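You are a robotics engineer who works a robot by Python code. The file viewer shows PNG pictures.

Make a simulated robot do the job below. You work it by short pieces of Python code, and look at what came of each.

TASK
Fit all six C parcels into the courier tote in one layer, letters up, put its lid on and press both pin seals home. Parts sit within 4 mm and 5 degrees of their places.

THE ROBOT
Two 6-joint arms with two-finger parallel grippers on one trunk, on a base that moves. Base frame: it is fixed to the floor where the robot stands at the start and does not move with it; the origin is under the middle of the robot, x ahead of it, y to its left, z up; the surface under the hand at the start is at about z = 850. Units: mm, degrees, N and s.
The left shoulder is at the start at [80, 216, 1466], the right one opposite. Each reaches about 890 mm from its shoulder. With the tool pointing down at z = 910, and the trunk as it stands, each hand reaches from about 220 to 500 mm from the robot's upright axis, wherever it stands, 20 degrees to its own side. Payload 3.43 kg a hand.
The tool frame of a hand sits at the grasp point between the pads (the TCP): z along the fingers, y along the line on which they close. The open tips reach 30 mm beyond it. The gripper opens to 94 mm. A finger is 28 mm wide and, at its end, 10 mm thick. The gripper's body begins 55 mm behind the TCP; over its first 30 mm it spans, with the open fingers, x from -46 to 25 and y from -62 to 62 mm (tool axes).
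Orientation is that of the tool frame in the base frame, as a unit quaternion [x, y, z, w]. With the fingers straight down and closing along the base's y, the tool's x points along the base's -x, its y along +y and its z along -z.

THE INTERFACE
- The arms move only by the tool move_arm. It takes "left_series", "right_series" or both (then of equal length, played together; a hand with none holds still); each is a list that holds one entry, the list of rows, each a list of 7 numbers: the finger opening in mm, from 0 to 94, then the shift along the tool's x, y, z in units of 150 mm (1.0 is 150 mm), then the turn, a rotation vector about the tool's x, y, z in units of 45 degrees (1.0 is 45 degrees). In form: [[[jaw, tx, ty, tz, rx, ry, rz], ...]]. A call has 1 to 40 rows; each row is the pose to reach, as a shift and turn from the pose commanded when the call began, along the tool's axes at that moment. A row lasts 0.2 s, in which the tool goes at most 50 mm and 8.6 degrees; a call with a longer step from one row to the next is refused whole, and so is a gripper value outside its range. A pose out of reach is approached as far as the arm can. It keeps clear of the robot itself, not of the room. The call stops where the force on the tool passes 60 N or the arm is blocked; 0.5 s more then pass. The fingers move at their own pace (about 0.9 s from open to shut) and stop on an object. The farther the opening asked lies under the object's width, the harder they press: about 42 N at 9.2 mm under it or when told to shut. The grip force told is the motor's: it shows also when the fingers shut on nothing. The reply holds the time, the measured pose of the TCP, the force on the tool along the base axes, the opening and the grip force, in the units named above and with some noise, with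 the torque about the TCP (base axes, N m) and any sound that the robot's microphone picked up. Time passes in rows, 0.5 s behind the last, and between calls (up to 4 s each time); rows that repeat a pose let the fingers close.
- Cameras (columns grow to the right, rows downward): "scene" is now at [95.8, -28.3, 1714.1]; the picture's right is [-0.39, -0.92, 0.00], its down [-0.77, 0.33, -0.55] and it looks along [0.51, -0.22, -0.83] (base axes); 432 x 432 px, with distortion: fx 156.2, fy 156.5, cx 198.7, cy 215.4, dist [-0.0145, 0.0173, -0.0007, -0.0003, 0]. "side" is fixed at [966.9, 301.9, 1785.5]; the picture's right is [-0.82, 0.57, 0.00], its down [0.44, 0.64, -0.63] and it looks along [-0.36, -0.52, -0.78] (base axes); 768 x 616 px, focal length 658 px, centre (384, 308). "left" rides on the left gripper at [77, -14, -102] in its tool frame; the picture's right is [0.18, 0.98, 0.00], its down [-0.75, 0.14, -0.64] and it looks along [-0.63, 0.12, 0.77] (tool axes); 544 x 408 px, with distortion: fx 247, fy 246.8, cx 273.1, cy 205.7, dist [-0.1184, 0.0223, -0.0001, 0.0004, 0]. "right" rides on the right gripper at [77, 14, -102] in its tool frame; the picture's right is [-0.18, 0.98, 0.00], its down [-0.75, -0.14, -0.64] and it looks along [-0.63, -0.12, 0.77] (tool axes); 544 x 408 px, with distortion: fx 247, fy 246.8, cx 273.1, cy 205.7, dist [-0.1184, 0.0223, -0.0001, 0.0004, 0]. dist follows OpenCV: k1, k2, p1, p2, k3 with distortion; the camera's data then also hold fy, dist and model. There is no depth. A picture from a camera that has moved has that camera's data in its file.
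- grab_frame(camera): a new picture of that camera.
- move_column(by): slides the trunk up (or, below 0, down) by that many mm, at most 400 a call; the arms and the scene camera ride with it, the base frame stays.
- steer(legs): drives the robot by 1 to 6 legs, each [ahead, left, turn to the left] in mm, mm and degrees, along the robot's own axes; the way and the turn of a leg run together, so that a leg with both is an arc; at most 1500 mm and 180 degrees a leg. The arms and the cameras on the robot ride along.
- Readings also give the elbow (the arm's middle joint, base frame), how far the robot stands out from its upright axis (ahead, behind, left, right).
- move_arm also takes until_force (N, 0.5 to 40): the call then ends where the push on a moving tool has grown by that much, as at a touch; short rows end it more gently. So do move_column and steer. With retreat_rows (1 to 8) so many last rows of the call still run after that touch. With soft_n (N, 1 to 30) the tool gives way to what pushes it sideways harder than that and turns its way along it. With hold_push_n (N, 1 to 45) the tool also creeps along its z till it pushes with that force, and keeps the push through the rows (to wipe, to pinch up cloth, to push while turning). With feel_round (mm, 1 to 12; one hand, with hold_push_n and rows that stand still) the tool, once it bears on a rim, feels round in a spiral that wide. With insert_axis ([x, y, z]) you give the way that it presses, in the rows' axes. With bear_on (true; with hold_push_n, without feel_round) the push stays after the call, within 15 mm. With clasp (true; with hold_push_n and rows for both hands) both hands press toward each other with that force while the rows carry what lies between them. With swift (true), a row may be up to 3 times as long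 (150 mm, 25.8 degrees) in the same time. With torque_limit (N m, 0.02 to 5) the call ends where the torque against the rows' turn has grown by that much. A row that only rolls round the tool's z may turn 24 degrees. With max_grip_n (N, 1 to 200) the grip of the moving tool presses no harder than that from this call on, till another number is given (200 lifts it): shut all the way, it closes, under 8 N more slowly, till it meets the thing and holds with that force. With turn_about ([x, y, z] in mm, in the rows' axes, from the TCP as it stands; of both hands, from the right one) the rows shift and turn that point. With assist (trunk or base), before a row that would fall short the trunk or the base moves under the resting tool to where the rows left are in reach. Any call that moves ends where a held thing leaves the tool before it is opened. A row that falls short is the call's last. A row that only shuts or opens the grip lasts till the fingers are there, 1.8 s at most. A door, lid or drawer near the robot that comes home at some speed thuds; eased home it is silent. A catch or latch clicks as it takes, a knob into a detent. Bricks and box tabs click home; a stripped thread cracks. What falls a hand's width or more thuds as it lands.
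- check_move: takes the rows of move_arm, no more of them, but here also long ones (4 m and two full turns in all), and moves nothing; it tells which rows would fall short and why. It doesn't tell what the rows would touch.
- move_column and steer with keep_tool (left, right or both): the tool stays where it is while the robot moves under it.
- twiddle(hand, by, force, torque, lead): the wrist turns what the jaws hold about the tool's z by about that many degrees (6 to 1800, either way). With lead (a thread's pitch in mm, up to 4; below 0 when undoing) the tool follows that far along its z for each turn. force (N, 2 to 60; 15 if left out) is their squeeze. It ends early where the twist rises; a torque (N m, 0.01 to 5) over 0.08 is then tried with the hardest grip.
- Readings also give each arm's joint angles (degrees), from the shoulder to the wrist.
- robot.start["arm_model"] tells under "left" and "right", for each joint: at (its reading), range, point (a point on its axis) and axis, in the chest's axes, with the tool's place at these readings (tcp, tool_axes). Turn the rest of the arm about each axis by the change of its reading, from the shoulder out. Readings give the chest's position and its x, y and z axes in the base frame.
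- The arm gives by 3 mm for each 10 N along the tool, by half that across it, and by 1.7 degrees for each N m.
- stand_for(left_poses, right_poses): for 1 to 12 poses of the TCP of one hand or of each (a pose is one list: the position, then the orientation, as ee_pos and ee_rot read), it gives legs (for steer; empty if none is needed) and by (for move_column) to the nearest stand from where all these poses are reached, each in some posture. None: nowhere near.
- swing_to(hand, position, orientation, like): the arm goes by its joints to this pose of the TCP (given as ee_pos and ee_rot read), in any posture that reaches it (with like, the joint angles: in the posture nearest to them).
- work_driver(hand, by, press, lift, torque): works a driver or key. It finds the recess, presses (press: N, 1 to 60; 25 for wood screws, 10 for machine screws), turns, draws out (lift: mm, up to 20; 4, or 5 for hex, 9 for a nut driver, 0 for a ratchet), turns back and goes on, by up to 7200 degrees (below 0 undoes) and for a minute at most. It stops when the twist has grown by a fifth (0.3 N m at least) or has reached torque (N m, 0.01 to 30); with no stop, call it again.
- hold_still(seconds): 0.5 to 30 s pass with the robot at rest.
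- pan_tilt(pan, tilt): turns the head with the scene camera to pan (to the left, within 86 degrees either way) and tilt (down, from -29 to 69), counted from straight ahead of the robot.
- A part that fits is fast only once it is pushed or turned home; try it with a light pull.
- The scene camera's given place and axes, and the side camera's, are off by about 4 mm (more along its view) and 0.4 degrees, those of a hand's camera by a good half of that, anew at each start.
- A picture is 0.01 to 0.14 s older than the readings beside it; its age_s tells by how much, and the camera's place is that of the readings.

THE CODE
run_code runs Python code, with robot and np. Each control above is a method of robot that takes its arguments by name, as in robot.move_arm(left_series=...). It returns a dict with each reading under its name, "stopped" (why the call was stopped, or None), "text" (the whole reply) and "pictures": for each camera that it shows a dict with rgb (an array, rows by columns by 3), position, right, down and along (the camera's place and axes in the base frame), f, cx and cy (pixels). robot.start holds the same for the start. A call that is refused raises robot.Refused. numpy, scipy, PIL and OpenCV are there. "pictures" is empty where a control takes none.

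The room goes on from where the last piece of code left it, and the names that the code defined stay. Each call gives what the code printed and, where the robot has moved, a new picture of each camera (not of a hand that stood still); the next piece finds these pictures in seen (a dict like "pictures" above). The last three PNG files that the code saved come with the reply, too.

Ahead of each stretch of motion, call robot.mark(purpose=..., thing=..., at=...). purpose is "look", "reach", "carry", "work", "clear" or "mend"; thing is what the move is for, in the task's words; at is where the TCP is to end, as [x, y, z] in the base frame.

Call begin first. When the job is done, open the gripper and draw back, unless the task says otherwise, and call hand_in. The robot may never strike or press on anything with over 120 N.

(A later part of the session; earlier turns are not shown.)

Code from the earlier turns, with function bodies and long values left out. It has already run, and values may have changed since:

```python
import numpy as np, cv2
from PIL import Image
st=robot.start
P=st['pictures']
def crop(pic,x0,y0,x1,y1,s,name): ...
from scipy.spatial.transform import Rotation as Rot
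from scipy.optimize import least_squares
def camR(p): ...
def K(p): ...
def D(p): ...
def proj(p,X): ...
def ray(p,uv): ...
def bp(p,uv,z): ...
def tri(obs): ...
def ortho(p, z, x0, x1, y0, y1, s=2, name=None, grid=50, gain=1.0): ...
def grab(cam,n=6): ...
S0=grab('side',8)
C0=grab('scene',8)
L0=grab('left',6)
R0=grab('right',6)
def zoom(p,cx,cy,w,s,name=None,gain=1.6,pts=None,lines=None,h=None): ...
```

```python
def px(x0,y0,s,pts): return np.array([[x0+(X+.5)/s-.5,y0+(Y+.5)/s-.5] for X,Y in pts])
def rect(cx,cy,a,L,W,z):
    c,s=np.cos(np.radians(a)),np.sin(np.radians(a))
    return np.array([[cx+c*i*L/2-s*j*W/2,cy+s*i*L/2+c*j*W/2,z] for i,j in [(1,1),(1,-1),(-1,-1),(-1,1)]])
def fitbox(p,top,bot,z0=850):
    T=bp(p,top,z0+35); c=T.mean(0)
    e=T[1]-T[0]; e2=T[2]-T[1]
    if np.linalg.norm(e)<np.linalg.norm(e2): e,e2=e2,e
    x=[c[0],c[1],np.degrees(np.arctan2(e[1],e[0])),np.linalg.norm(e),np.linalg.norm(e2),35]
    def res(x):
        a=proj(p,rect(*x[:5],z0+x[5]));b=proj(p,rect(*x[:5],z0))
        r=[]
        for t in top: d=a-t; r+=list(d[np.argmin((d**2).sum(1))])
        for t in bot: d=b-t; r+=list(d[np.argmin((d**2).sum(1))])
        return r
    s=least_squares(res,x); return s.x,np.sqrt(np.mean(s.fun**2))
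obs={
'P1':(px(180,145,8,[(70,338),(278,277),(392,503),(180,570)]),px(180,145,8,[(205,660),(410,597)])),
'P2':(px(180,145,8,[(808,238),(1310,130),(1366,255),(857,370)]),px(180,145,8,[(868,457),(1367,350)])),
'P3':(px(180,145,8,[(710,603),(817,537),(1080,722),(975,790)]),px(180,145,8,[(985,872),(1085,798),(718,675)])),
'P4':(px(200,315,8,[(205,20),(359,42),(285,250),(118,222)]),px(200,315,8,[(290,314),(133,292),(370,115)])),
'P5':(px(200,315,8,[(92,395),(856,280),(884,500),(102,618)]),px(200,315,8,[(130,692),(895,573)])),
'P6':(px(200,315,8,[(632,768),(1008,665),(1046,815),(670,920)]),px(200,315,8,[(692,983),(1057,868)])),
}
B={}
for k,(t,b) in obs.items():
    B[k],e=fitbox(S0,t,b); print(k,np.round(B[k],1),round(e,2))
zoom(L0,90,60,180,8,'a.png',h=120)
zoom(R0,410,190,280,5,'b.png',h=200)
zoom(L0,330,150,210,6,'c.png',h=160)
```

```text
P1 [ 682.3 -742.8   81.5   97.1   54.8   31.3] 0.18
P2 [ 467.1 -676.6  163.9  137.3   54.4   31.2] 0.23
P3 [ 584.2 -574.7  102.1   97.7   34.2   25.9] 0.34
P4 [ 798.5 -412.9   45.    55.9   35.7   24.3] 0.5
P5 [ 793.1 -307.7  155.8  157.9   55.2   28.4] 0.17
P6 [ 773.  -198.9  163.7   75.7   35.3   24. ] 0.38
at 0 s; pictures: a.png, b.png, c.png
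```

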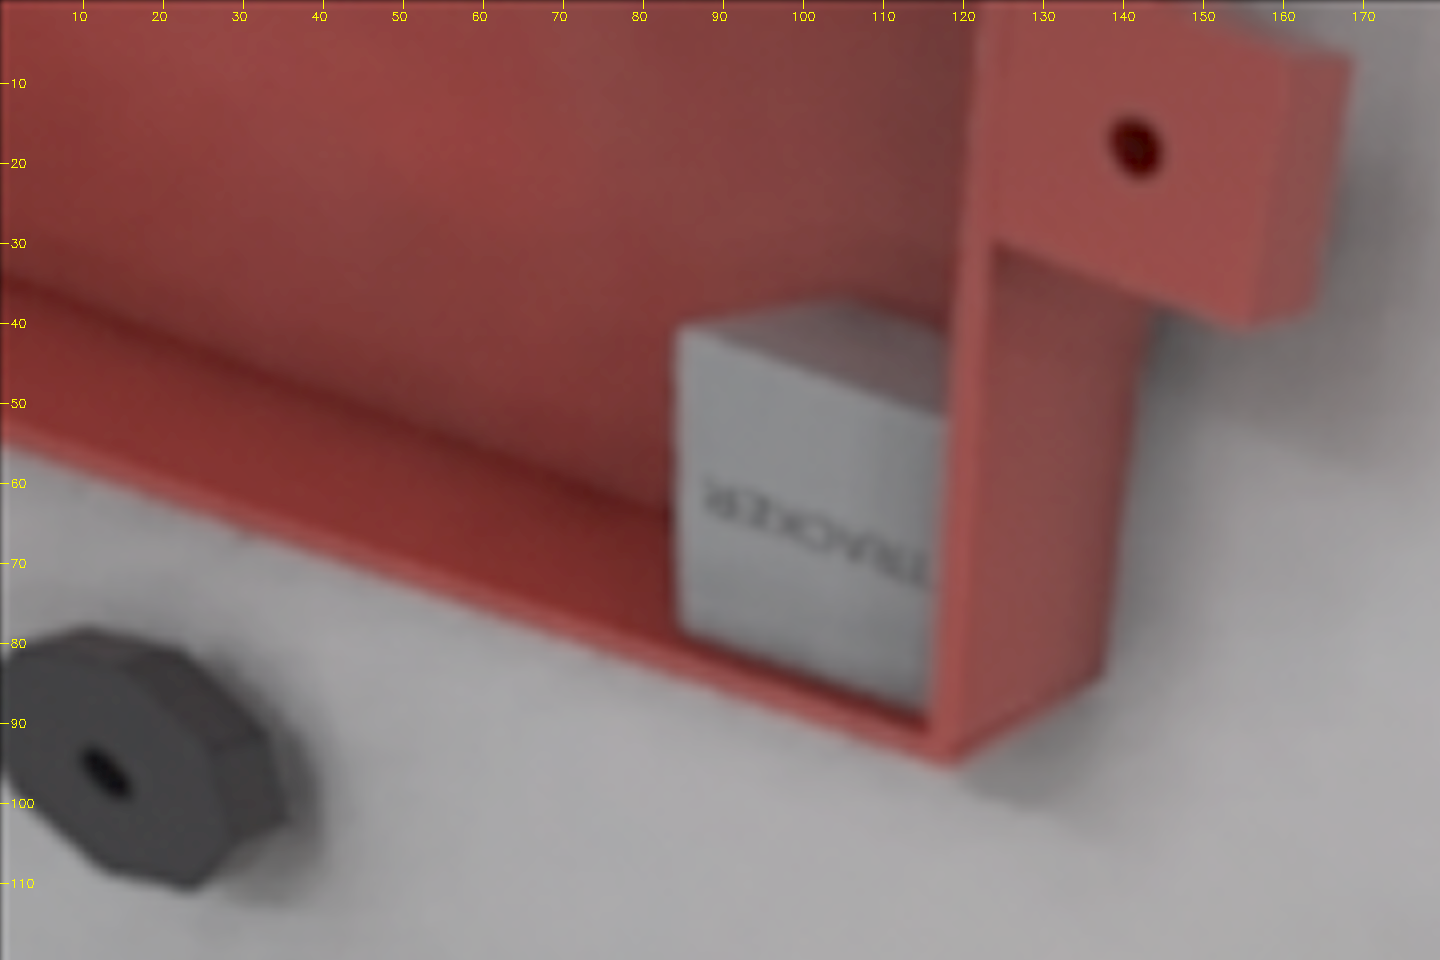

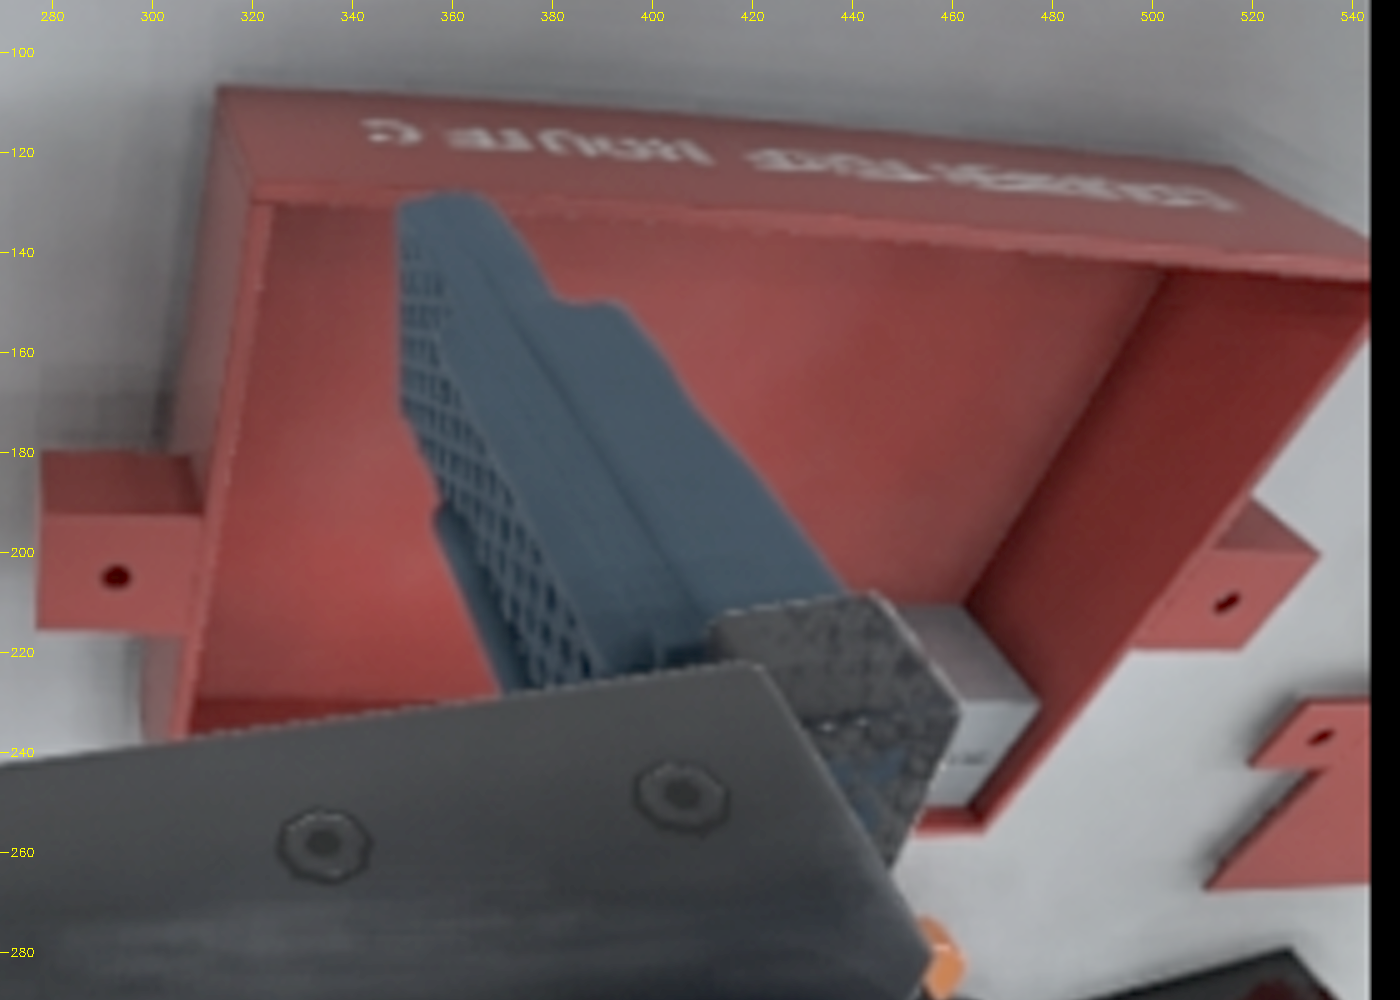

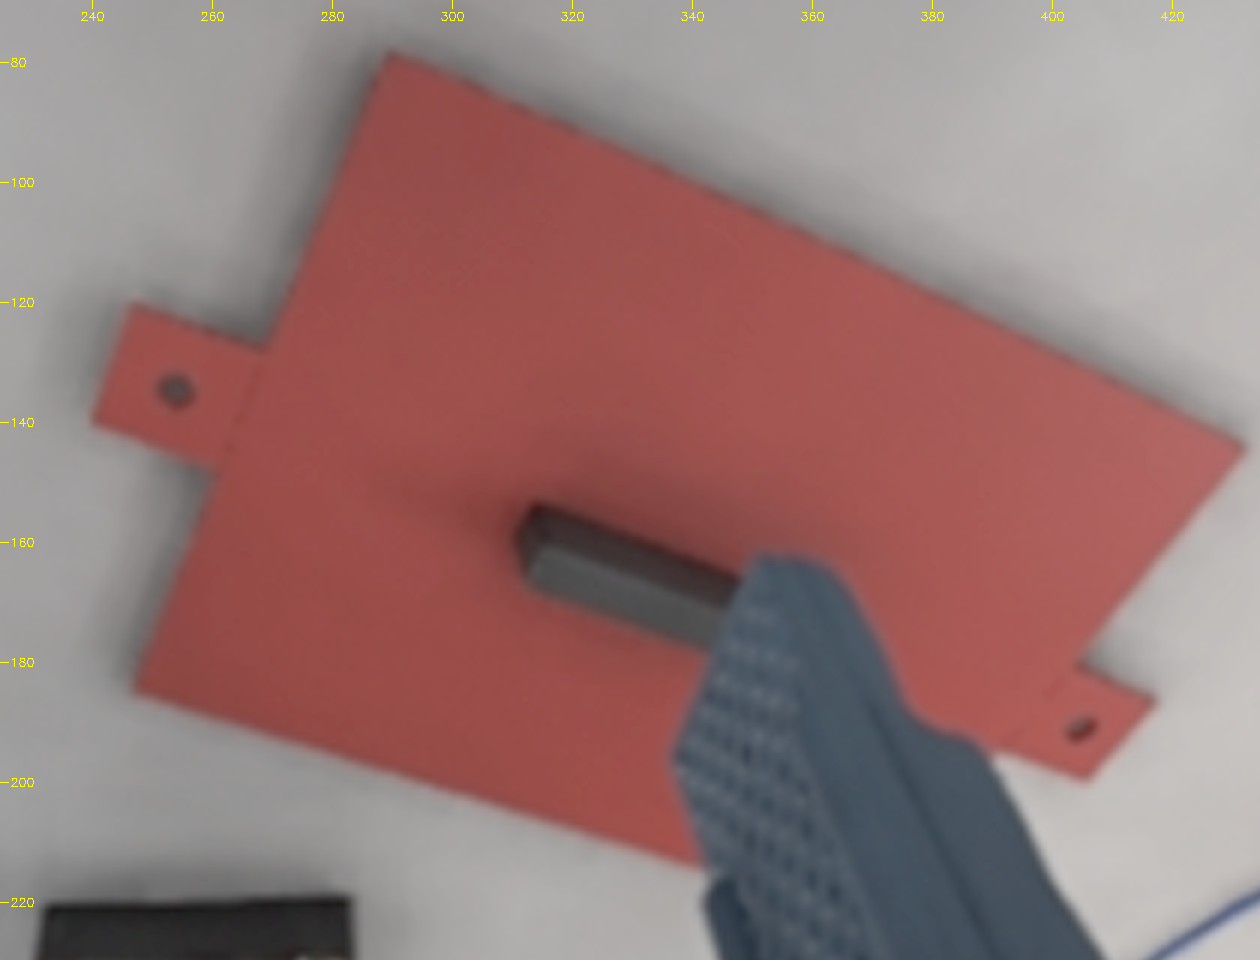

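```python
zoom(S0,470,480,220,5,'a.png',h=200)
zoom(C0,150,200,300,4.8,'b.png',h=200,gain=1.2)
zoom(S0,640,420,256,4,'c.png',h=300)
```

```text
at 0 s; pictures: a.png, b.png, c.png
```

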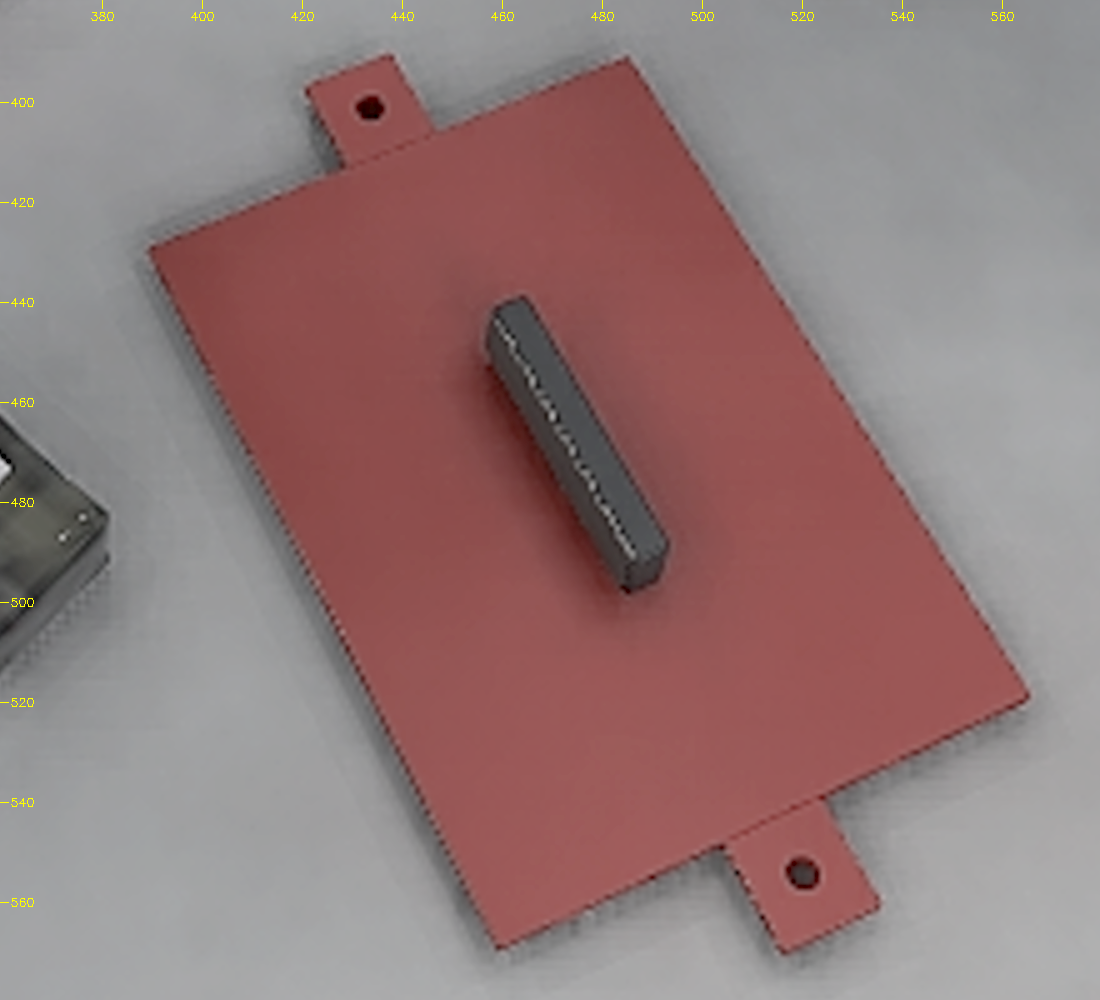

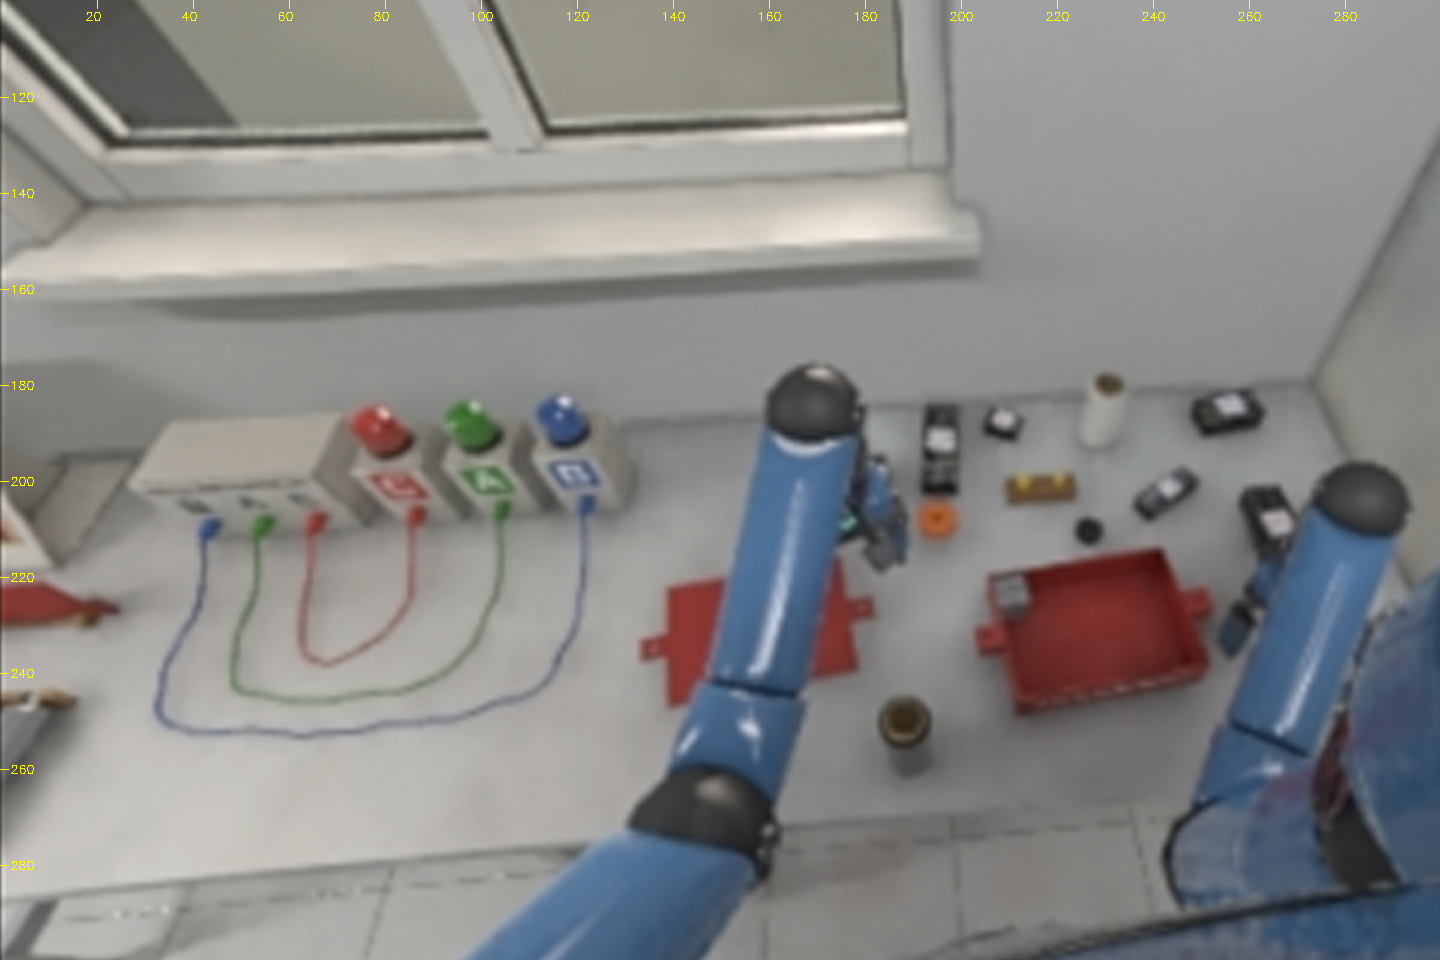

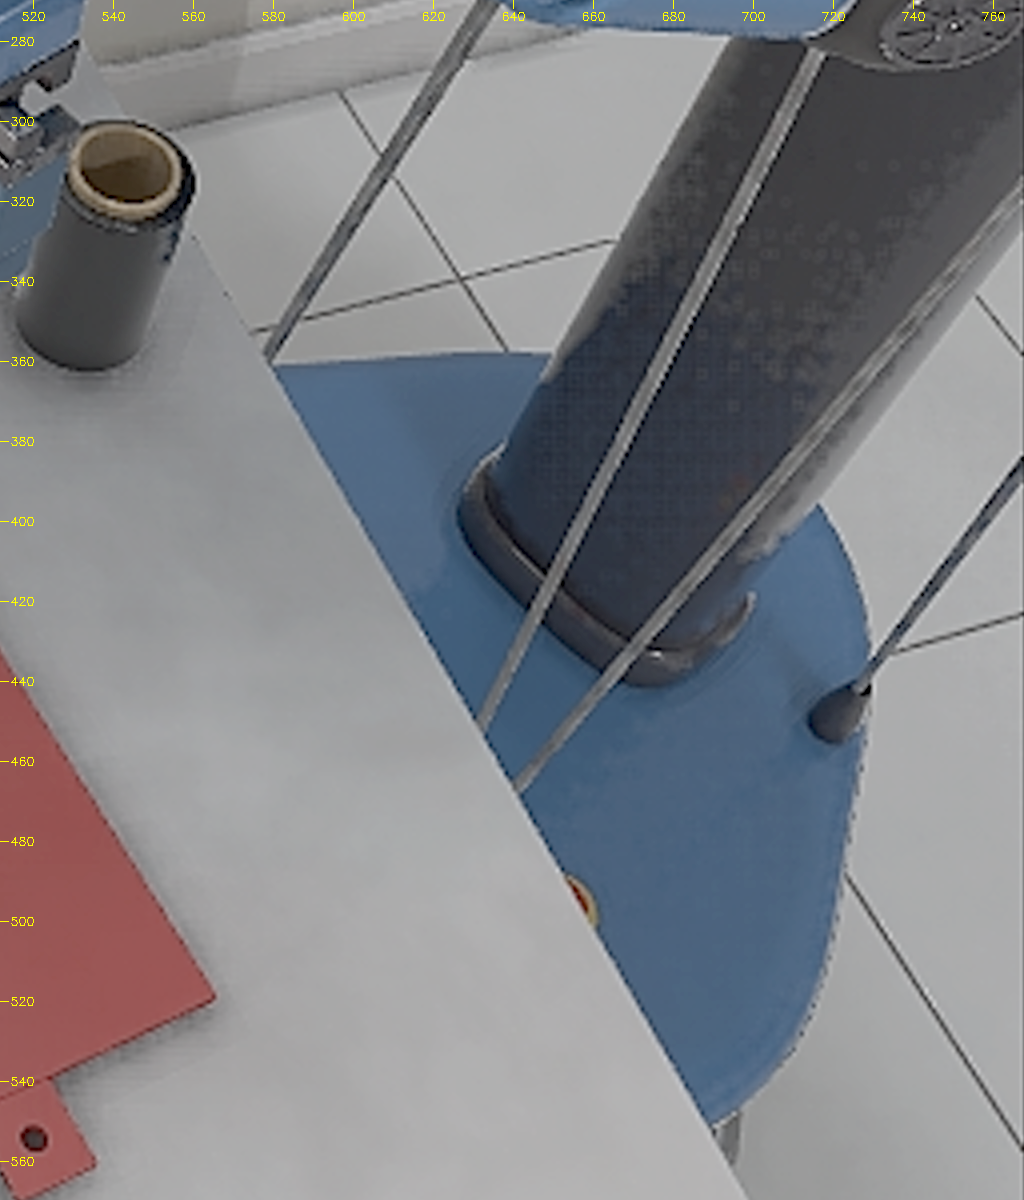

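```python
def adj(p,d):
    q=dict(p); R=camR(p)@Rot.from_rotvec(np.radians(d[3:6])).as_matrix().T
    q['right'],q['down'],q['along']=R; q['position']=p['position']+d[:3]; return q
def adjh(p,d):
    # correction in the camera's own axes (for hand cameras)
    q=dict(p); R0_=camR(p); R=Rot.from_rotvec(np.radians(d[3:6])).as_matrix()@R0_
    q['right'],q['down'],q['along']=R; q['position']=p['position']+d[:3]@R0_; return q
def loc(c,a,u,v,z):
    # u: along the long side (to the robot's left), v: away from robot
    a=np.radians(a); ev=np.array([np.cos(a),np.sin(a)]); eu=np.array([-np.sin(a),np.cos(a)])
    return np.r_[np.array(c[:2])+u*eu+v*ev,z]
names=['tx','ty','ta','L','W','H','d','z0','lx','ly','la','lL','lW','lz','tu','tv','tz']
x0=np.array([450,-350,-12,232,170,900,135,850,620,20,-11,232,170,860,70,40,890.])
def pts(m):
    T=lambda u,v,z:loc((m['tx'],m['ty']),m['ta'],u,v,z); Ld=lambda u,v:loc((m['lx'],m['ly']),m['la'],u,v,m['lz'])
    L,W,H,z0=m['L']/2,m['W']/2,m['H'],m['z0'];a,b=m['lL']/2,m['lW']/2
    return dict(tFR=T(-L,W,H),tNR=T(-L,-W,H),tFL=T(L,W,H),tNL=T(L,-W,H),bFR=T(-L,W,z0),bNR=T(-L,-W,z0),bFL=T(L,W,z0),bNL=T(L,-W,z0),hR=T(-m['d'],0,H),hL=T(m['d'],0,H),trk=T(m['tu'],m['tv'],m['tz']),
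      lFR=Ld(-a,b),lNR=Ld(-a,-b),lFL=Ld(a,b),lNL=Ld(a,-b),lhR=Ld(-m['d'],0),lhL=Ld(m['d'],0))
def O(x0,y0,s,**k): return {n:px(x0,y0,s,[v])[0] for n,v in k.items()}
oS={**O(340,192,8,tFR=(88,233),tNR=(740,50),tFL=(478,938),bFL=(468,1081),bNL=(1160,850),hR=(394,96),hL=(868,875),trk=(572,760)),**O(360,380,5,lFR=(148,249),lNR=(628,57),lNL=(1030,695),lFL=(499,948),lhR=(370,107),lhL=(802,873))}
oL={**O(0,0,8,hL=(1136,148),tFL=(952,770),bFL=(1105,675),trk=(675,325)),**O(225,70,6,lNR=(390,50),lNL=(1246,450),lFR=(133,690),lhR=(176,391),lhL=(1081,728))}
oR=O(270,90,5,hR=(116,577),hL=(1226,602),bNR=(217,87),tNR=(252,184),bNL=(1233,168),tFL=(987,833),lhR=(1321,737),lFR=(1203,889))
def res(x):
    m=dict(zip(names,x)); Q=pts(m); n=len(names); r=[]
    for i,(p,o,f,sp,sr) in enumerate([(S0,oS,adj,4,.4),(L0,oL,adjh,2.3,.25),(R0,oR,adjh,2.3,.25)]):
        d=x[n+6*i:n+6*i+6]; q=f(p,d)
        for k,uv in o.items(): r+=list((proj(q,Q[k])[0]-uv)/0.4)
        r+=list(d[:3]/sp)+list(d[3:]/sr)
    return np.array(r)
s=least_squares(res,np.r_[x0,np.zeros(18)])
M=dict(zip(names,s.x)); sd=np.sqrt(np.diag(np.linalg.inv(s.jac.T@s.jac)))
for n,v,e in zip(names,s.x,sd): print(n,round(v,2),round(e,2))
dS,dL,dR=s.x[len(names):].reshape(3,6); print(np.round([dS,dL,dR],2)); print(np.sqrt(np.mean(s.fun**2)))
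S0a=adj(S0,dS)
for k,(t,b) in obs.items():
    B[k],e=fitbox(S0a,t,b,M['z0']); print(k,np.round(B[k],1),round(e,2))
print('edge',bp(S0a,[(580,361),(698,569)],850))
print('wall',bp(C0,[(273,179.5),(135,188)],850), bp(S0a,[(171,167),(400,127.5)],850))
print('sill',tri([(C0,(203.5,150)),(S0a,(186,223))]), tri([(C0,(198,144.5)),(S0a,(137,243))]))
```

```text
tx 438.79 1.68
ty -360.5 1.74
ta -12.28 0.18
L 235.02 1.0
W 172.06 0.78
H 902.18 2.02
d 133.95 0.53
z0 851.96 2.17
lx 616.08 1.96
ly 26.72 1.9
la -10.74 0.17
lL 234.42 0.99
lW 172.88 0.8
lz 856.26 2.23
tu 71.72 1.01
tv 42.6 0.49
tz 892.48 2.47
[[ 1.43  0.53 -0.44  0.11 -0.22 -0.04]
 [ 0.06 -0.66 -2.14  0.1   0.   -0.07]
 [ 0.36  0.34  1.69  0.11  0.12  0.09]]
0.4998011543628332
P1 [ 688.3 -734.1   81.4   96.3   54.4   31.2] 0.19
P2 [ 474.7 -667.5  163.7  136.3   53.9   31.1] 0.22
P3 [ 590.9 -566.9  102.1   97.1   34.    25.8] 0.35
P4 [ 803.8 -407.    44.9   55.5   35.5   24.3] 0.51
P5 [ 798.5 -302.5  155.7  157.3   54.8   28.4] 0.17
P6 [ 778.5 -194.2  163.6   75.3   35.1   24. ] 0.37
edge [[334.77673916 -28.18832396 850.        ]
 [450.4203702  312.15043787 850.        ]]
wall [[ 701.37235921 -922.6510377   850.        ]
 [1036.90799728   89.00768303  850.        ]] [[ 702.89702557 -908.71313964  850.        ]
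 [ 206.41392708 -737.10105766  850.        ]]
sill (array([ 824.95356513, -370.5541613 , 1174.52961435]), [array([-0.1,  0.2]), array([-0.5, -0.6])]) (array([ 891.93686076, -367.03228607, 1174.40841262]), [array([ 0.3, -0.4]), array([1.4, 1.8])])
at 0 s; pictures: none, as the robot has not moved
```

```python
pcs={'1':(5,3),'2':(7,3),'3':(5,2),'4':(3,2),'5':(8,3),'6':(4,2)}
G=np.full((8,11),'.');G[:2,:2]='T'
sols=[]
def solve(left):
    e=np.argwhere(G=='.')
    if len(e)==0: sols.append(G.copy());return
    r,c=e[0]
    for k in left:
        for h,w in (pcs[k],pcs[k][::-1]):
            if r+h<=8 and c+w<=11 and (G[r:r+h,c:c+w]=='.').all():
                G[r:r+h,c:c+w]=k; solve([j for j in left if j!=k]); G[r:r+h,c:c+w]='.'
solve(list(pcs))
print(len(sols))
for i in range(0,len(sols),6):
    for r in range(8): print('   '.join(''.join(g[r]) for g in sols[i:i+6]))
    print()
zoom(R0,272,240,544,2.6,'a.png',h=260)
zoom(S0,490,255,130,6,'b.png',h=200)
zoom(S0,430,110,110,6,'c.png',h=190)
```

```text
1
TT332222222
TT332222222
44332222222
44336666111
44336666111
55555555111
55555555111
55555555111
at 0 s; pictures: a.png, b.png, c.png
```

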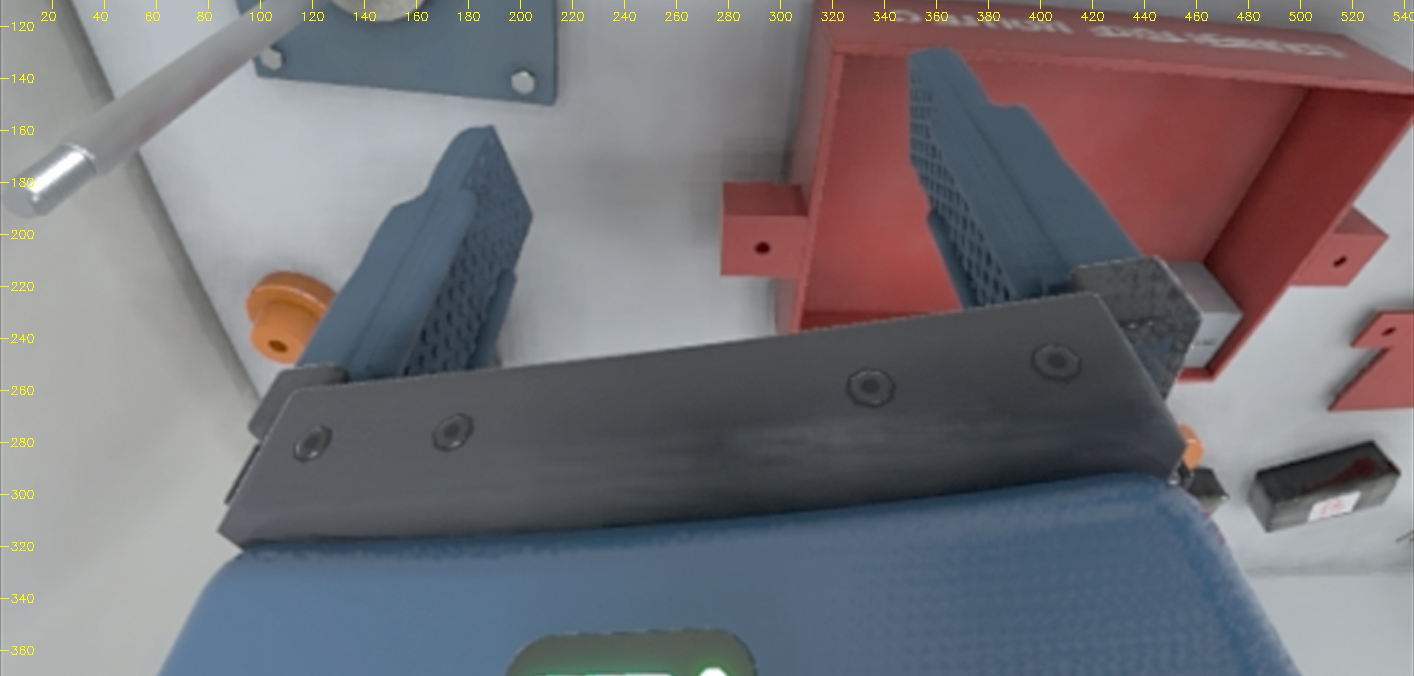

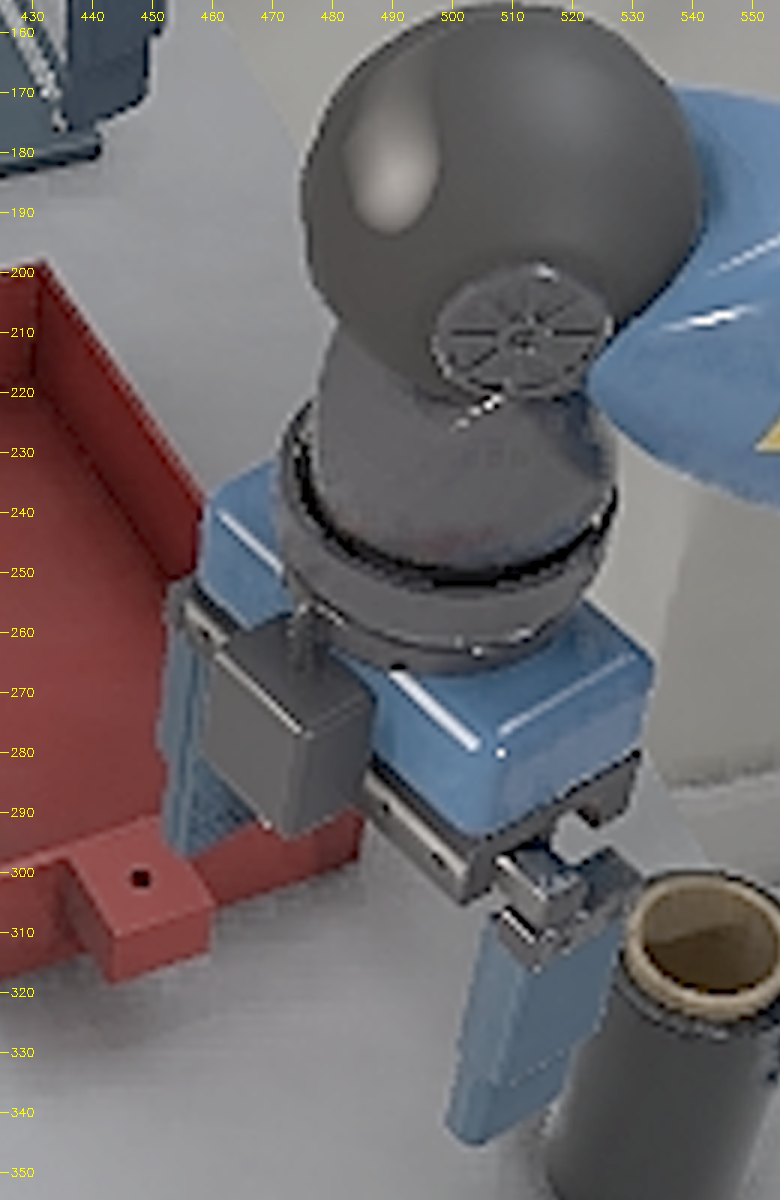

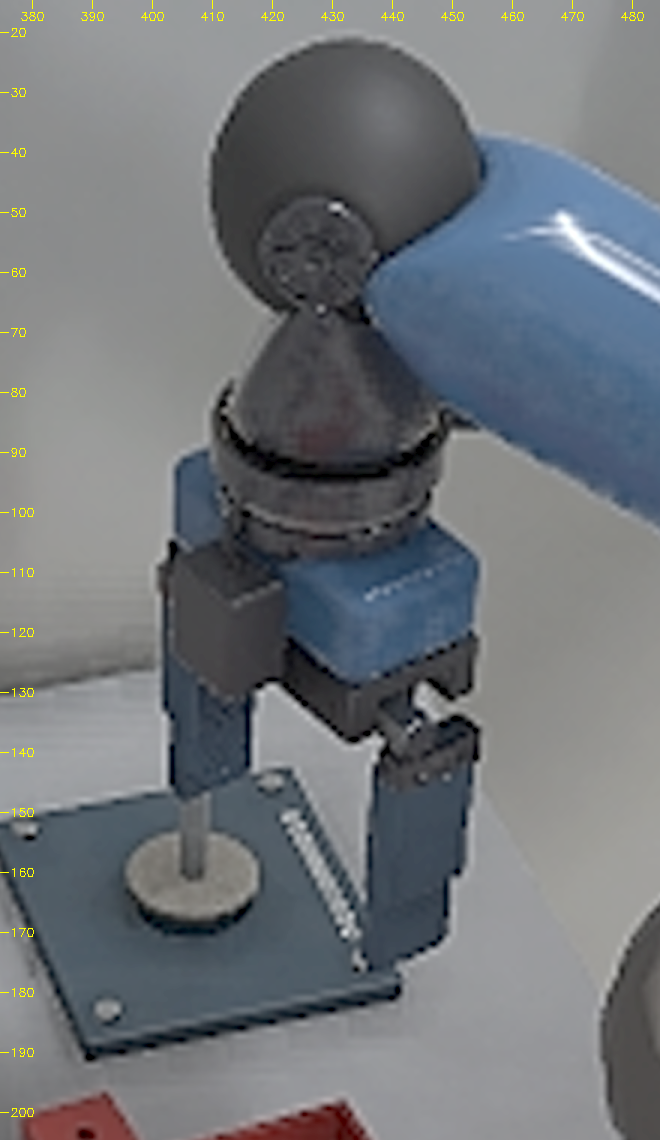

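```python
def Rdown(psi,pitch=0,roll=0):
    R=Rot.from_euler('z',psi,degrees=True)*Rot.from_quat([0,1,0,0])
    return R*Rot.from_euler('y',pitch,degrees=True)*Rot.from_euler('x',roll,degrees=True)
def pose(p,R): return list(map(float,p))+list(map(float,R.as_quat()))
tc=(M['tx'],M['ty']);ta=M['ta']
picks={'P1':([688,-734,895],-98.6),'P2':([475,-667,895],-16.3),'P3':([591,-567,895],-77.9),'P4':([804,-407,892],44.9),'P5':([798.5,-302.5,895],-24.3),'P6':([778.5,-194,892],-106.4)}
for k,(p,psi) in picks.items():
    for h in ('left','right'):
        try:
            r=robot.stand_for(**{h+'_poses':[pose(p,Rdown(psi))]}); print(k,h,r['text'])
        except Exception as e: print(k,h,e)
try:
    r=robot.stand_for(right_poses=[pose(p,Rdown(psi)) for p,psi in picks.values()]); print(r['text'])
except Exception as e: print(e)
def hit_y(p,uv,y):
    d=ray(p,uv)[0]; t=(y-p['position'][1])/d[1]; return p['position']+t*d
print('column foot',hit_y(S0a,(665,408),3))
for z in (200,250,300,350): print(z,np.round(bp(S0a,[(665,408),(721,450),(690,550),(582,361),(640,358),(728,430),(657,497)],z)).tolist())
print('white roll',tri([(C0,(230.5,179.5)),(S0a,(220.5,236.7))]))
print('black roll',tri([(C0,(188.2,249.5)),(S0a,(543,311.5))]))
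print('spindle foot',tri([(R0,(141,92)),(S0a,(406.5,160.5))]))
d=ray(R0,(12,185))[0]; print([np.round(R0['position']+d*t) for t in (60,80,100,120,140,160)])
```

```text
P1 left legs: [[75.0, -300.0, 0.0], [0.0, 0.0, -90.0]]
by: -100.0
P1 right legs: [[75.0, -300.0, 0.0]]
by: -200.0
P2 left legs: [[0.0, -300.0, 0.0], [0.0, 0.0, -60.0]]
by: -100.0
P2 right legs: [[75.0, -150.0, 0.0]]
by: -100.0
P3 left legs: [[75.0, -225.0, 0.0], [0.0, 0.0, -60.0]]
by: -100.0
P3 right legs: [[150.0, -75.0, 0.0]]
by: -100.0
P4 left legs: [[75.0, -225.0, 0.0], [0.0, 0.0, -60.0]]
by: -200.0
P4 right legs: [[150.0, -75.0, 0.0], [0.0, 0.0, 30.0]]
by: -100.0
P5 left legs: [[150.0, -75.0, 0.0], [0.0, 0.0, -60.0]]
by: -100.0
P5 right legs: [[150.0, -75.0, 0.0], [0.0, 0.0, 30.0]]
by: -100.0
P6 left legs: [[150.0, -150.0, 0.0], [0.0, 0.0, -30.0]]
by: -100.0
P6 right legs: [[150.0, 0.0, 0.0], [0.0, 0.0, 30.0]]
by: -100.0
legs: [[75.0, -225.0, 0.0], [0.0, 0.0, 30.0]]
by: -100.0
column foot [-124.77508665    3.          283.1028993 ]
200 [[-185.0, -14.0, 200.0], [-207.0, 155.0, 200.0], [70.0, 279.0, 200.0], [-110.0, -255.0, 200.0], [-256.0, -166.0, 200.0], [-271.0, 128.0, 200.0], [32.0, 146.0, 200.0]]
250 [[-149.0, -4.0, 250.0], [-170.0, 159.0, 250.0], [99.0, 280.0, 250.0], [-76.0, -237.0, 250.0], [-218.0, -151.0, 250.0], [-232.0, 133.0, 250.0], [62.0, 151.0, 250.0]]
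300 [[-112.0, 6.0, 300.0], [-133.0, 164.0, 300.0], [127.0, 281.0, 300.0], [-42.0, -220.0, 300.0], [-179.0, -137.0, 300.0], [-193.0, 139.0, 300.0], [91.0, 156.0, 300.0]]
350 [[-76.0, 16.0, 350.0], [-96.0, 169.0, 350.0], [155.0, 282.0, 350.0], [-8.0, -202.0, 350.0], [-140.0, -122.0, 350.0], [-154.0, 144.0, 350.0], [121.0, 161.0, 350.0]]
white roll (array([ 738.73353121, -540.19982637,  959.3860707 ]), [array([-0.1,  0.1]), array([-0.3, -0.4])])
black roll (array([386.67012131, -94.13301835, 956.19635643]), [array([-0.2,  0.2]), array([-0.6, -0.4])])
spindle foot (array([ 276.83080186, -613.71119241,  866.44510533]), [array([-0.5,  0.5]), array([0.2, 0.2])])
[array([ 255., -530., 1070.]), array([ 260., -546., 1060.]), array([ 264., -563., 1049.]), array([ 268., -579., 1039.]), array([ 272., -596., 1028.]), array([ 277., -612., 1017.])]
at 0 s; pictures: scene, side
```

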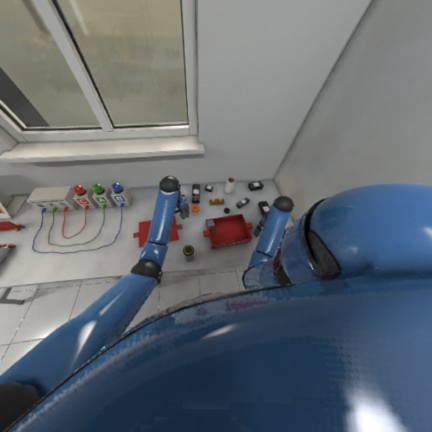

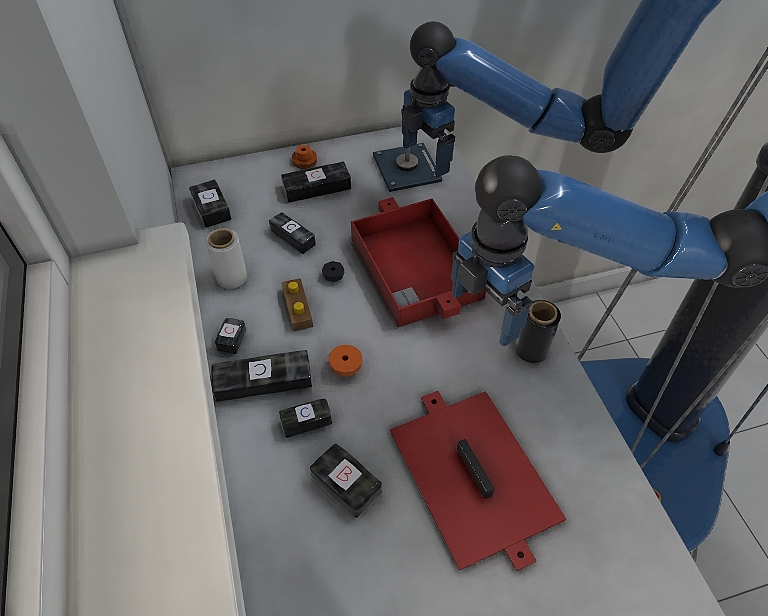

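```python
zoom(S0,660,270,220,2.4,'a.png',h=540)
rods={'A':[(579,359),(636,270)],'B':[(632.5,452),(715.5,285)],'C':[(642,466),(767,319)],'D':[(726,444),(767,386)]}
def plane(uv):
    d=ray(S0a,uv); n=np.cross(d[0],d[1]); n/=np.linalg.norm(n); return n,n@S0a['position']
import itertools
for a,b in itertools.combinations(rods,2):
    n1,c1=plane(rods[a]); n2,c2=plane(rods[b]); n2m=n2*[1,-1,1]; c2m=c2-n2[1]*7
    out=[]
    for z in (283,850,1200):
        out.append(np.round(np.linalg.solve([n1[:2],n2m[:2]],[c1-n1[2]*z,c2m-n2m[2]*z])).tolist())
    print(a,b,out)
# column edges
for uv in [[(637,380),(695,280)],[(700,412),(767,327)]]:
    n,c=plane(uv); print([ (z,round((c-n[2]*z-n[1]*3)/n[0])) for z in (283,850,1200)],n)
```

```text
A B [[269.0, -120.0], [226.0, -71.0], [200.0, -40.0]]
A C [[290.0, -112.0], [114.0, -111.0], [5.0, -110.0]]
A D [[55.0, -197.0], [-5.0, -153.0], [-42.0, -127.0]]
B C [[-167.0, -37.0], [-156.0, -66.0], [-149.0, -84.0]]
B D [[-367.0, -113.0], [-255.0, -104.0], [-185.0, -98.0]]
C D [[-709.0, -45.0], [-697.0, -15.0], [-690.0, 3.0]]
[(283, 159), (850, 138), (1200, 125)] [-0.32722314  0.94486965 -0.01209829]
[(283, -511), (850, -561), (1200, -592)] [-0.18263438  0.9830486  -0.01612876]
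at 0 s; pictures: a.png
```

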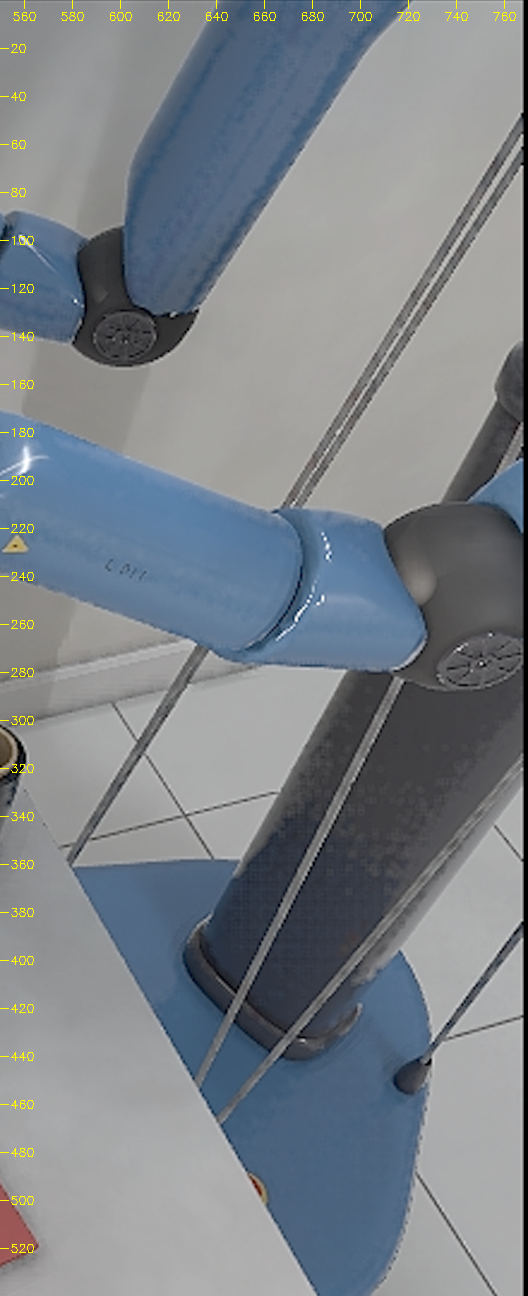

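```python
def tool_of(r,h='right'): return np.array(r[h+'_ee_pos'],float),Rot.from_quat(r[h+'_ee_rot'])
p0,Rt0=tool_of(robot.start)
camT=dict(R0); 
camT['position']=Rt0.inv().apply(R0['position']-p0); camT['right'],camT['down'],camT['along']=Rt0.inv().apply(camR(R0))
print(np.round(camT['position'],1),np.round(camR(camT),4))
def hit(p,uv,ax,val):
    d=ray(p,uv); t=(val-p['position'][ax])/d[:,ax]; return p['position']+d*t[:,None]
camT['position']=np.array([77,14,-102.])
print('inner +',np.round(hit(camT,px(0,110,2.6,[(910,55),(910,163),(1010,303),(965,305),(930,215)]),1,47),1))
print('inner -',np.round(hit(camT,px(0,110,2.6,[(493,126),(533,215),(403,372),(466,368),(514,272)]),1,-47),1))
print('x=14 +',np.round(hit(camT,px(0,110,2.6,[(950,48),(962,60),(990,104),(1025,107),(1140,257)]),0,14),1))
print('x=14 -',np.round(hit(camT,px(0,110,2.6,[(465,130),(424,198),(393,208),(300,365)]),0,14),1))
print('rail',np.round(hit(camT,px(0,110,2.6,[(293,392),(1097,293),(220,532),(1186,445)]),0,25),1))
am=robot.start['arm_model']
def fk(q,h='right'):
    m=am[h]; R=np.eye(3); t=np.zeros(3); out=[]
    for i in range(7):
        a=np.array(m['axis'][i],float); p=np.array(m['point'][i],float); out.append(R@p+t)
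        if np.linalg.norm(a)<.5: continue
        Ri=Rot.from_rotvec(a/np.linalg.norm(a)*np.radians(q[i]-m['at'][i])).as_matrix()
        t=t+R@(p-Ri@p); R=R@Ri
    return R@np.array(m['tcp'])+t,R@np.array(m['tool_axes']).T,np.array(out)
def ikv(p,psi,stand,h='right'):
    x,y,hd,zc=stand; s=-1 if h=='right' else 1
    c,sn=np.cos(np.radians(hd)),np.sin(np.radians(hd))
    sh=np.array([x+c*79.7-sn*s*215.5,y+sn*79.7+c*s*215.5,zc]); w=np.array(p,float)+[0,0,205]
    d=w-sh; r=np.hypot(d[0],d[1]); az=np.degrees(np.arctan2(d[1],d[0])); Dd=np.hypot(r,d[2]); l1,l2=363.6,319.7
    if Dd>l1+l2: return None
    a1=np.arctan2(d[2],r)-np.arccos((l1*l1+Dd*Dd-l2*l2)/(2*l1*Dd))
    e=np.array([l1*np.cos(a1),l1*np.sin(a1)]); a2=np.arctan2(d[2]-e[1],r-e[0])
    J2=np.degrees(a1)+90-5.9; J6=-(np.degrees(a2)+90+6.6); J4=-J6-J2
    el=sh+np.r_[e[0]*d[:2]/r,e[1]]
    return dict(J1=round(s*(az-hd)),J2=round(J2),J4=round(J4),J6=round(J6),J7=round(((az-psi+180)%360-180)*(-s)),r=round(r),el=np.round(el).tolist())
print(ikv([319.5,-495.2,1000.6],0,(0,0,0,1465)))
def TT(a,b,z): return loc(tc,ta,114.5-a,83-b,z)
for stand in [(75,-225,30,1430),(85,-205,22,1430)]:
    print(stand)
    for k,(p,psi) in picks.items(): print(k,ikv(p,psi,stand))
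    for k,p,psi in [('pl2',TT(157,45,970),-102.3),('pl5',TT(84,120,970),-102.3),('pl1',TT(185,113,970),-12.3),('pl4',TT(35,72,970),-12.3),('lid',[616,27,892],-100.7),('lidpl',TT(114,83,990),-102.3),('pinR',TT(248,83,980),-12.3),('pinL',TT(-20,83,980),-12.3)]: print(k,np.round(p),ikv(p,psi,stand))
```

```text
[  76.9   14.6 -100.9] [[-1.854e-01  9.827e-01 -3.000e-04]
 [-7.528e-01 -1.422e-01 -6.427e-01]
 [-6.316e-01 -1.189e-01  7.661e-01]]
inner + [[ 13.3  47.   32.6]
 [-15.5  47.   32.6]
 [  0.6  47.  -32.8]
 [-19.2  47.  -13.7]
 [-17.4  47.   13.5]]
inner - [[ 17.5 -47.   24.4]
 [ -8.1 -47.   24.6]
 [ 10.8 -47.  -40.4]
 [ -3.9 -47.  -27.6]
 [ -8.5 -47.    3.8]]
x=14 + [[ 14.   55.6  31.6]
 [ 14.   56.2  24.9]
 [ 14.   55.4   5.1]
 [ 14.   60.9   2.2]
 [ 14.   60.7 -40.1]]
x=14 - [[ 14.  -58.2  32.7]
 [ 14.  -58.5   4.5]
 [ 14.  -65.1   2.8]
 [ 14.  -64.6 -39.5]]
rail [[ 25.  -49.5 -55. ]
 [ 25.   45.7 -55.2]
 [ 25.  -48.9 -73.9]
 [ 25.   45.4 -74. ]]
{'J1': 49, 'J2': 4, 'J4': 110, 'J6': -115, 'J7': -49, 'r': 368, 'el': [122.0, -264.0, 1107.0]}
(75, -225, 30, 1430)
P1 {'J1': 70, 'J2': 39, 'J4': 45, 'J6': -84, 'J7': 59, 'r': 567, 'el': [448.0, -535.0, 1171.0]}
P2 {'J1': 83, 'J2': 2, 'J4': 100, 'J6': -102, 'J7': -37, 'r': 370, 'el': [283.0, -413.0, 1070.0]}
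P3 {'J1': 60, 'J2': 6, 'J4': 96, 'J6': -101, 'J7': 48, 'r': 391, 'el': [315.0, -408.0, 1074.0]}
P4 {'J1': 34, 'J2': 35, 'J4': 51, 'J6': -86, 'J7': -49, 'r': 553, 'el': [490.0, -387.0, 1156.0]}
P5 {'J1': 23, 'J2': 35, 'J4': 52, 'J6': -87, 'J7': 32, 'r': 551, 'el': [486.0, -342.0, 1153.0]}
P6 {'J1': 11, 'J2': 36, 'J4': 50, 'J6': -85, 'J7': 125, 'r': 556, 'el': [481.0, -294.0, 1159.0]}
pl2 [ 467. -410.  970.] {'J1': 40, 'J2': -20, 'J4': 134, 'J6': -115, 'J7': 92, 'r': 218, 'el': [167.0, -357.0, 1077.0]}
pl5 [ 409. -323.  970.] {'J1': 13, 'J2': -29, 'J4': 140, 'J6': -111, 'J7': 120, 'r': 165, 'el': [113.0, -415.0, 1097.0]}
pl1 [ 394. -423.  970.] {'J1': 50, 'J2': -32, 'J4': 142, 'J6': -110, 'J7': -7, 'r': 152, 'el': [101.0, -318.0, 1103.0]}
pl4 [ 466. -285.  970.] {'J1': 8, 'J2': -17, 'J4': 132, 'J6': -115, 'J7': 34, 'r': 231, 'el': [185.0, -399.0, 1074.0]}
lid [616  27 892] {'J1': -18, 'J2': 32, 'J4': 56, 'J6': -88, 'J7': 148, 'r': 540, 'el': [403.0, -207.0, 1143.0]}
lidpl [ 439. -360.  990.] {'J1': 26, 'J2': -24, 'J4': 141, 'J6': -117, 'J7': 106, 'r': 187, 'el': [140.0, -379.0, 1084.0]}
pinR [ 410. -491.  980.] {'J1': 67, 'J2': -23, 'J4': 138, 'J6': -115, 'J7': -25, 'r': 198, 'el': [169.0, -309.0, 1082.0]}
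pinL [ 467. -229.  980.] {'J1': -3, 'J2': -12, 'J4': 130, 'J6': -118, 'J7': 46, 'r': 259, 'el': [219.0, -393.0, 1069.0]}
(85, -205, 22, 1430)
P1 {'J1': 61, 'J2': 41, 'J4': 41, 'J6': -82, 'J7': 60, 'r': 574, 'el': [447.0, -541.0, 1181.0]}
P2 {'J1': 73, 'J2': 3, 'J4': 99, 'J6': -102, 'J7': -35, 'r': 375, 'el': [275.0, -419.0, 1071.0]}
P3 {'J1': 51, 'J2': 7, 'J4': 94, 'J6': -101, 'J7': 49, 'r': 400, 'el': [311.0, -414.0, 1076.0]}
P4 {'J1': 25, 'J2': 38, 'J4': 45, 'J6': -83, 'J7': -48, 'r': 565, 'el': [493.0, -389.0, 1170.0]}
P5 {'J1': 15, 'J2': 38, 'J4': 47, 'J6': -85, 'J7': 32, 'r': 564, 'el': [488.0, -343.0, 1167.0]}
P6 {'J1': 3, 'J2': 39, 'J4': 43, 'J6': -83, 'J7': 125, 'r': 568, 'el': [484.0, -293.0, 1174.0]}
pl2 [ 467. -410.  970.] {'J1': 31, 'J2': -18, 'J4': 133, 'J6': -115, 'J7': 94, 'r': 230, 'el': [167.0, -364.0, 1074.0]}
pl5 [ 409. -323.  970.] {'J1': 5, 'J2': -27, 'J4': 139, 'J6': -112, 'J7': 119, 'r': 177, 'el': [114.0, -413.0, 1091.0]}
pl1 [ 394. -423.  970.] {'J1': 39, 'J2': -30, 'J4': 140, 'J6': -111, 'J7': -5, 'r': 162, 'el': [98.0, -331.0, 1098.0]}
pl4 [ 466. -285.  970.] {'J1': 0, 'J2': -15, 'J4': 131, 'J6': -116, 'J7': 34, 'r': 244, 'el': [185.0, -396.0, 1071.0]}
lid [616  27 892] {'J1': -25, 'J2': 35, 'J4': 52, 'J6': -86, 'J7': 148, 'r': 551, 'el': [401.0, -203.0, 1153.0]}
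lidpl [ 439. -360.  990.] {'J1': 18, 'J2': -22, 'J4': 139, 'J6': -118, 'J7': 107, 'r': 200, 'el': [141.0, -382.0, 1080.0]}
pinR [ 410. -491.  980.] {'J1': 56, 'J2': -21, 'J4': 137, 'J6': -116, 'J7': -22, 'r': 206, 'el': [161.0, -321.0, 1079.0]}
pinL [ 467. -229.  980.] {'J1': -11, 'J2': -10, 'J4': 128, 'J6': -118, 'J7': 45, 'r': 270, 'el': [217.0, -389.0, 1067.0]}
at 0 s; pictures: none, as the robot has not moved
```

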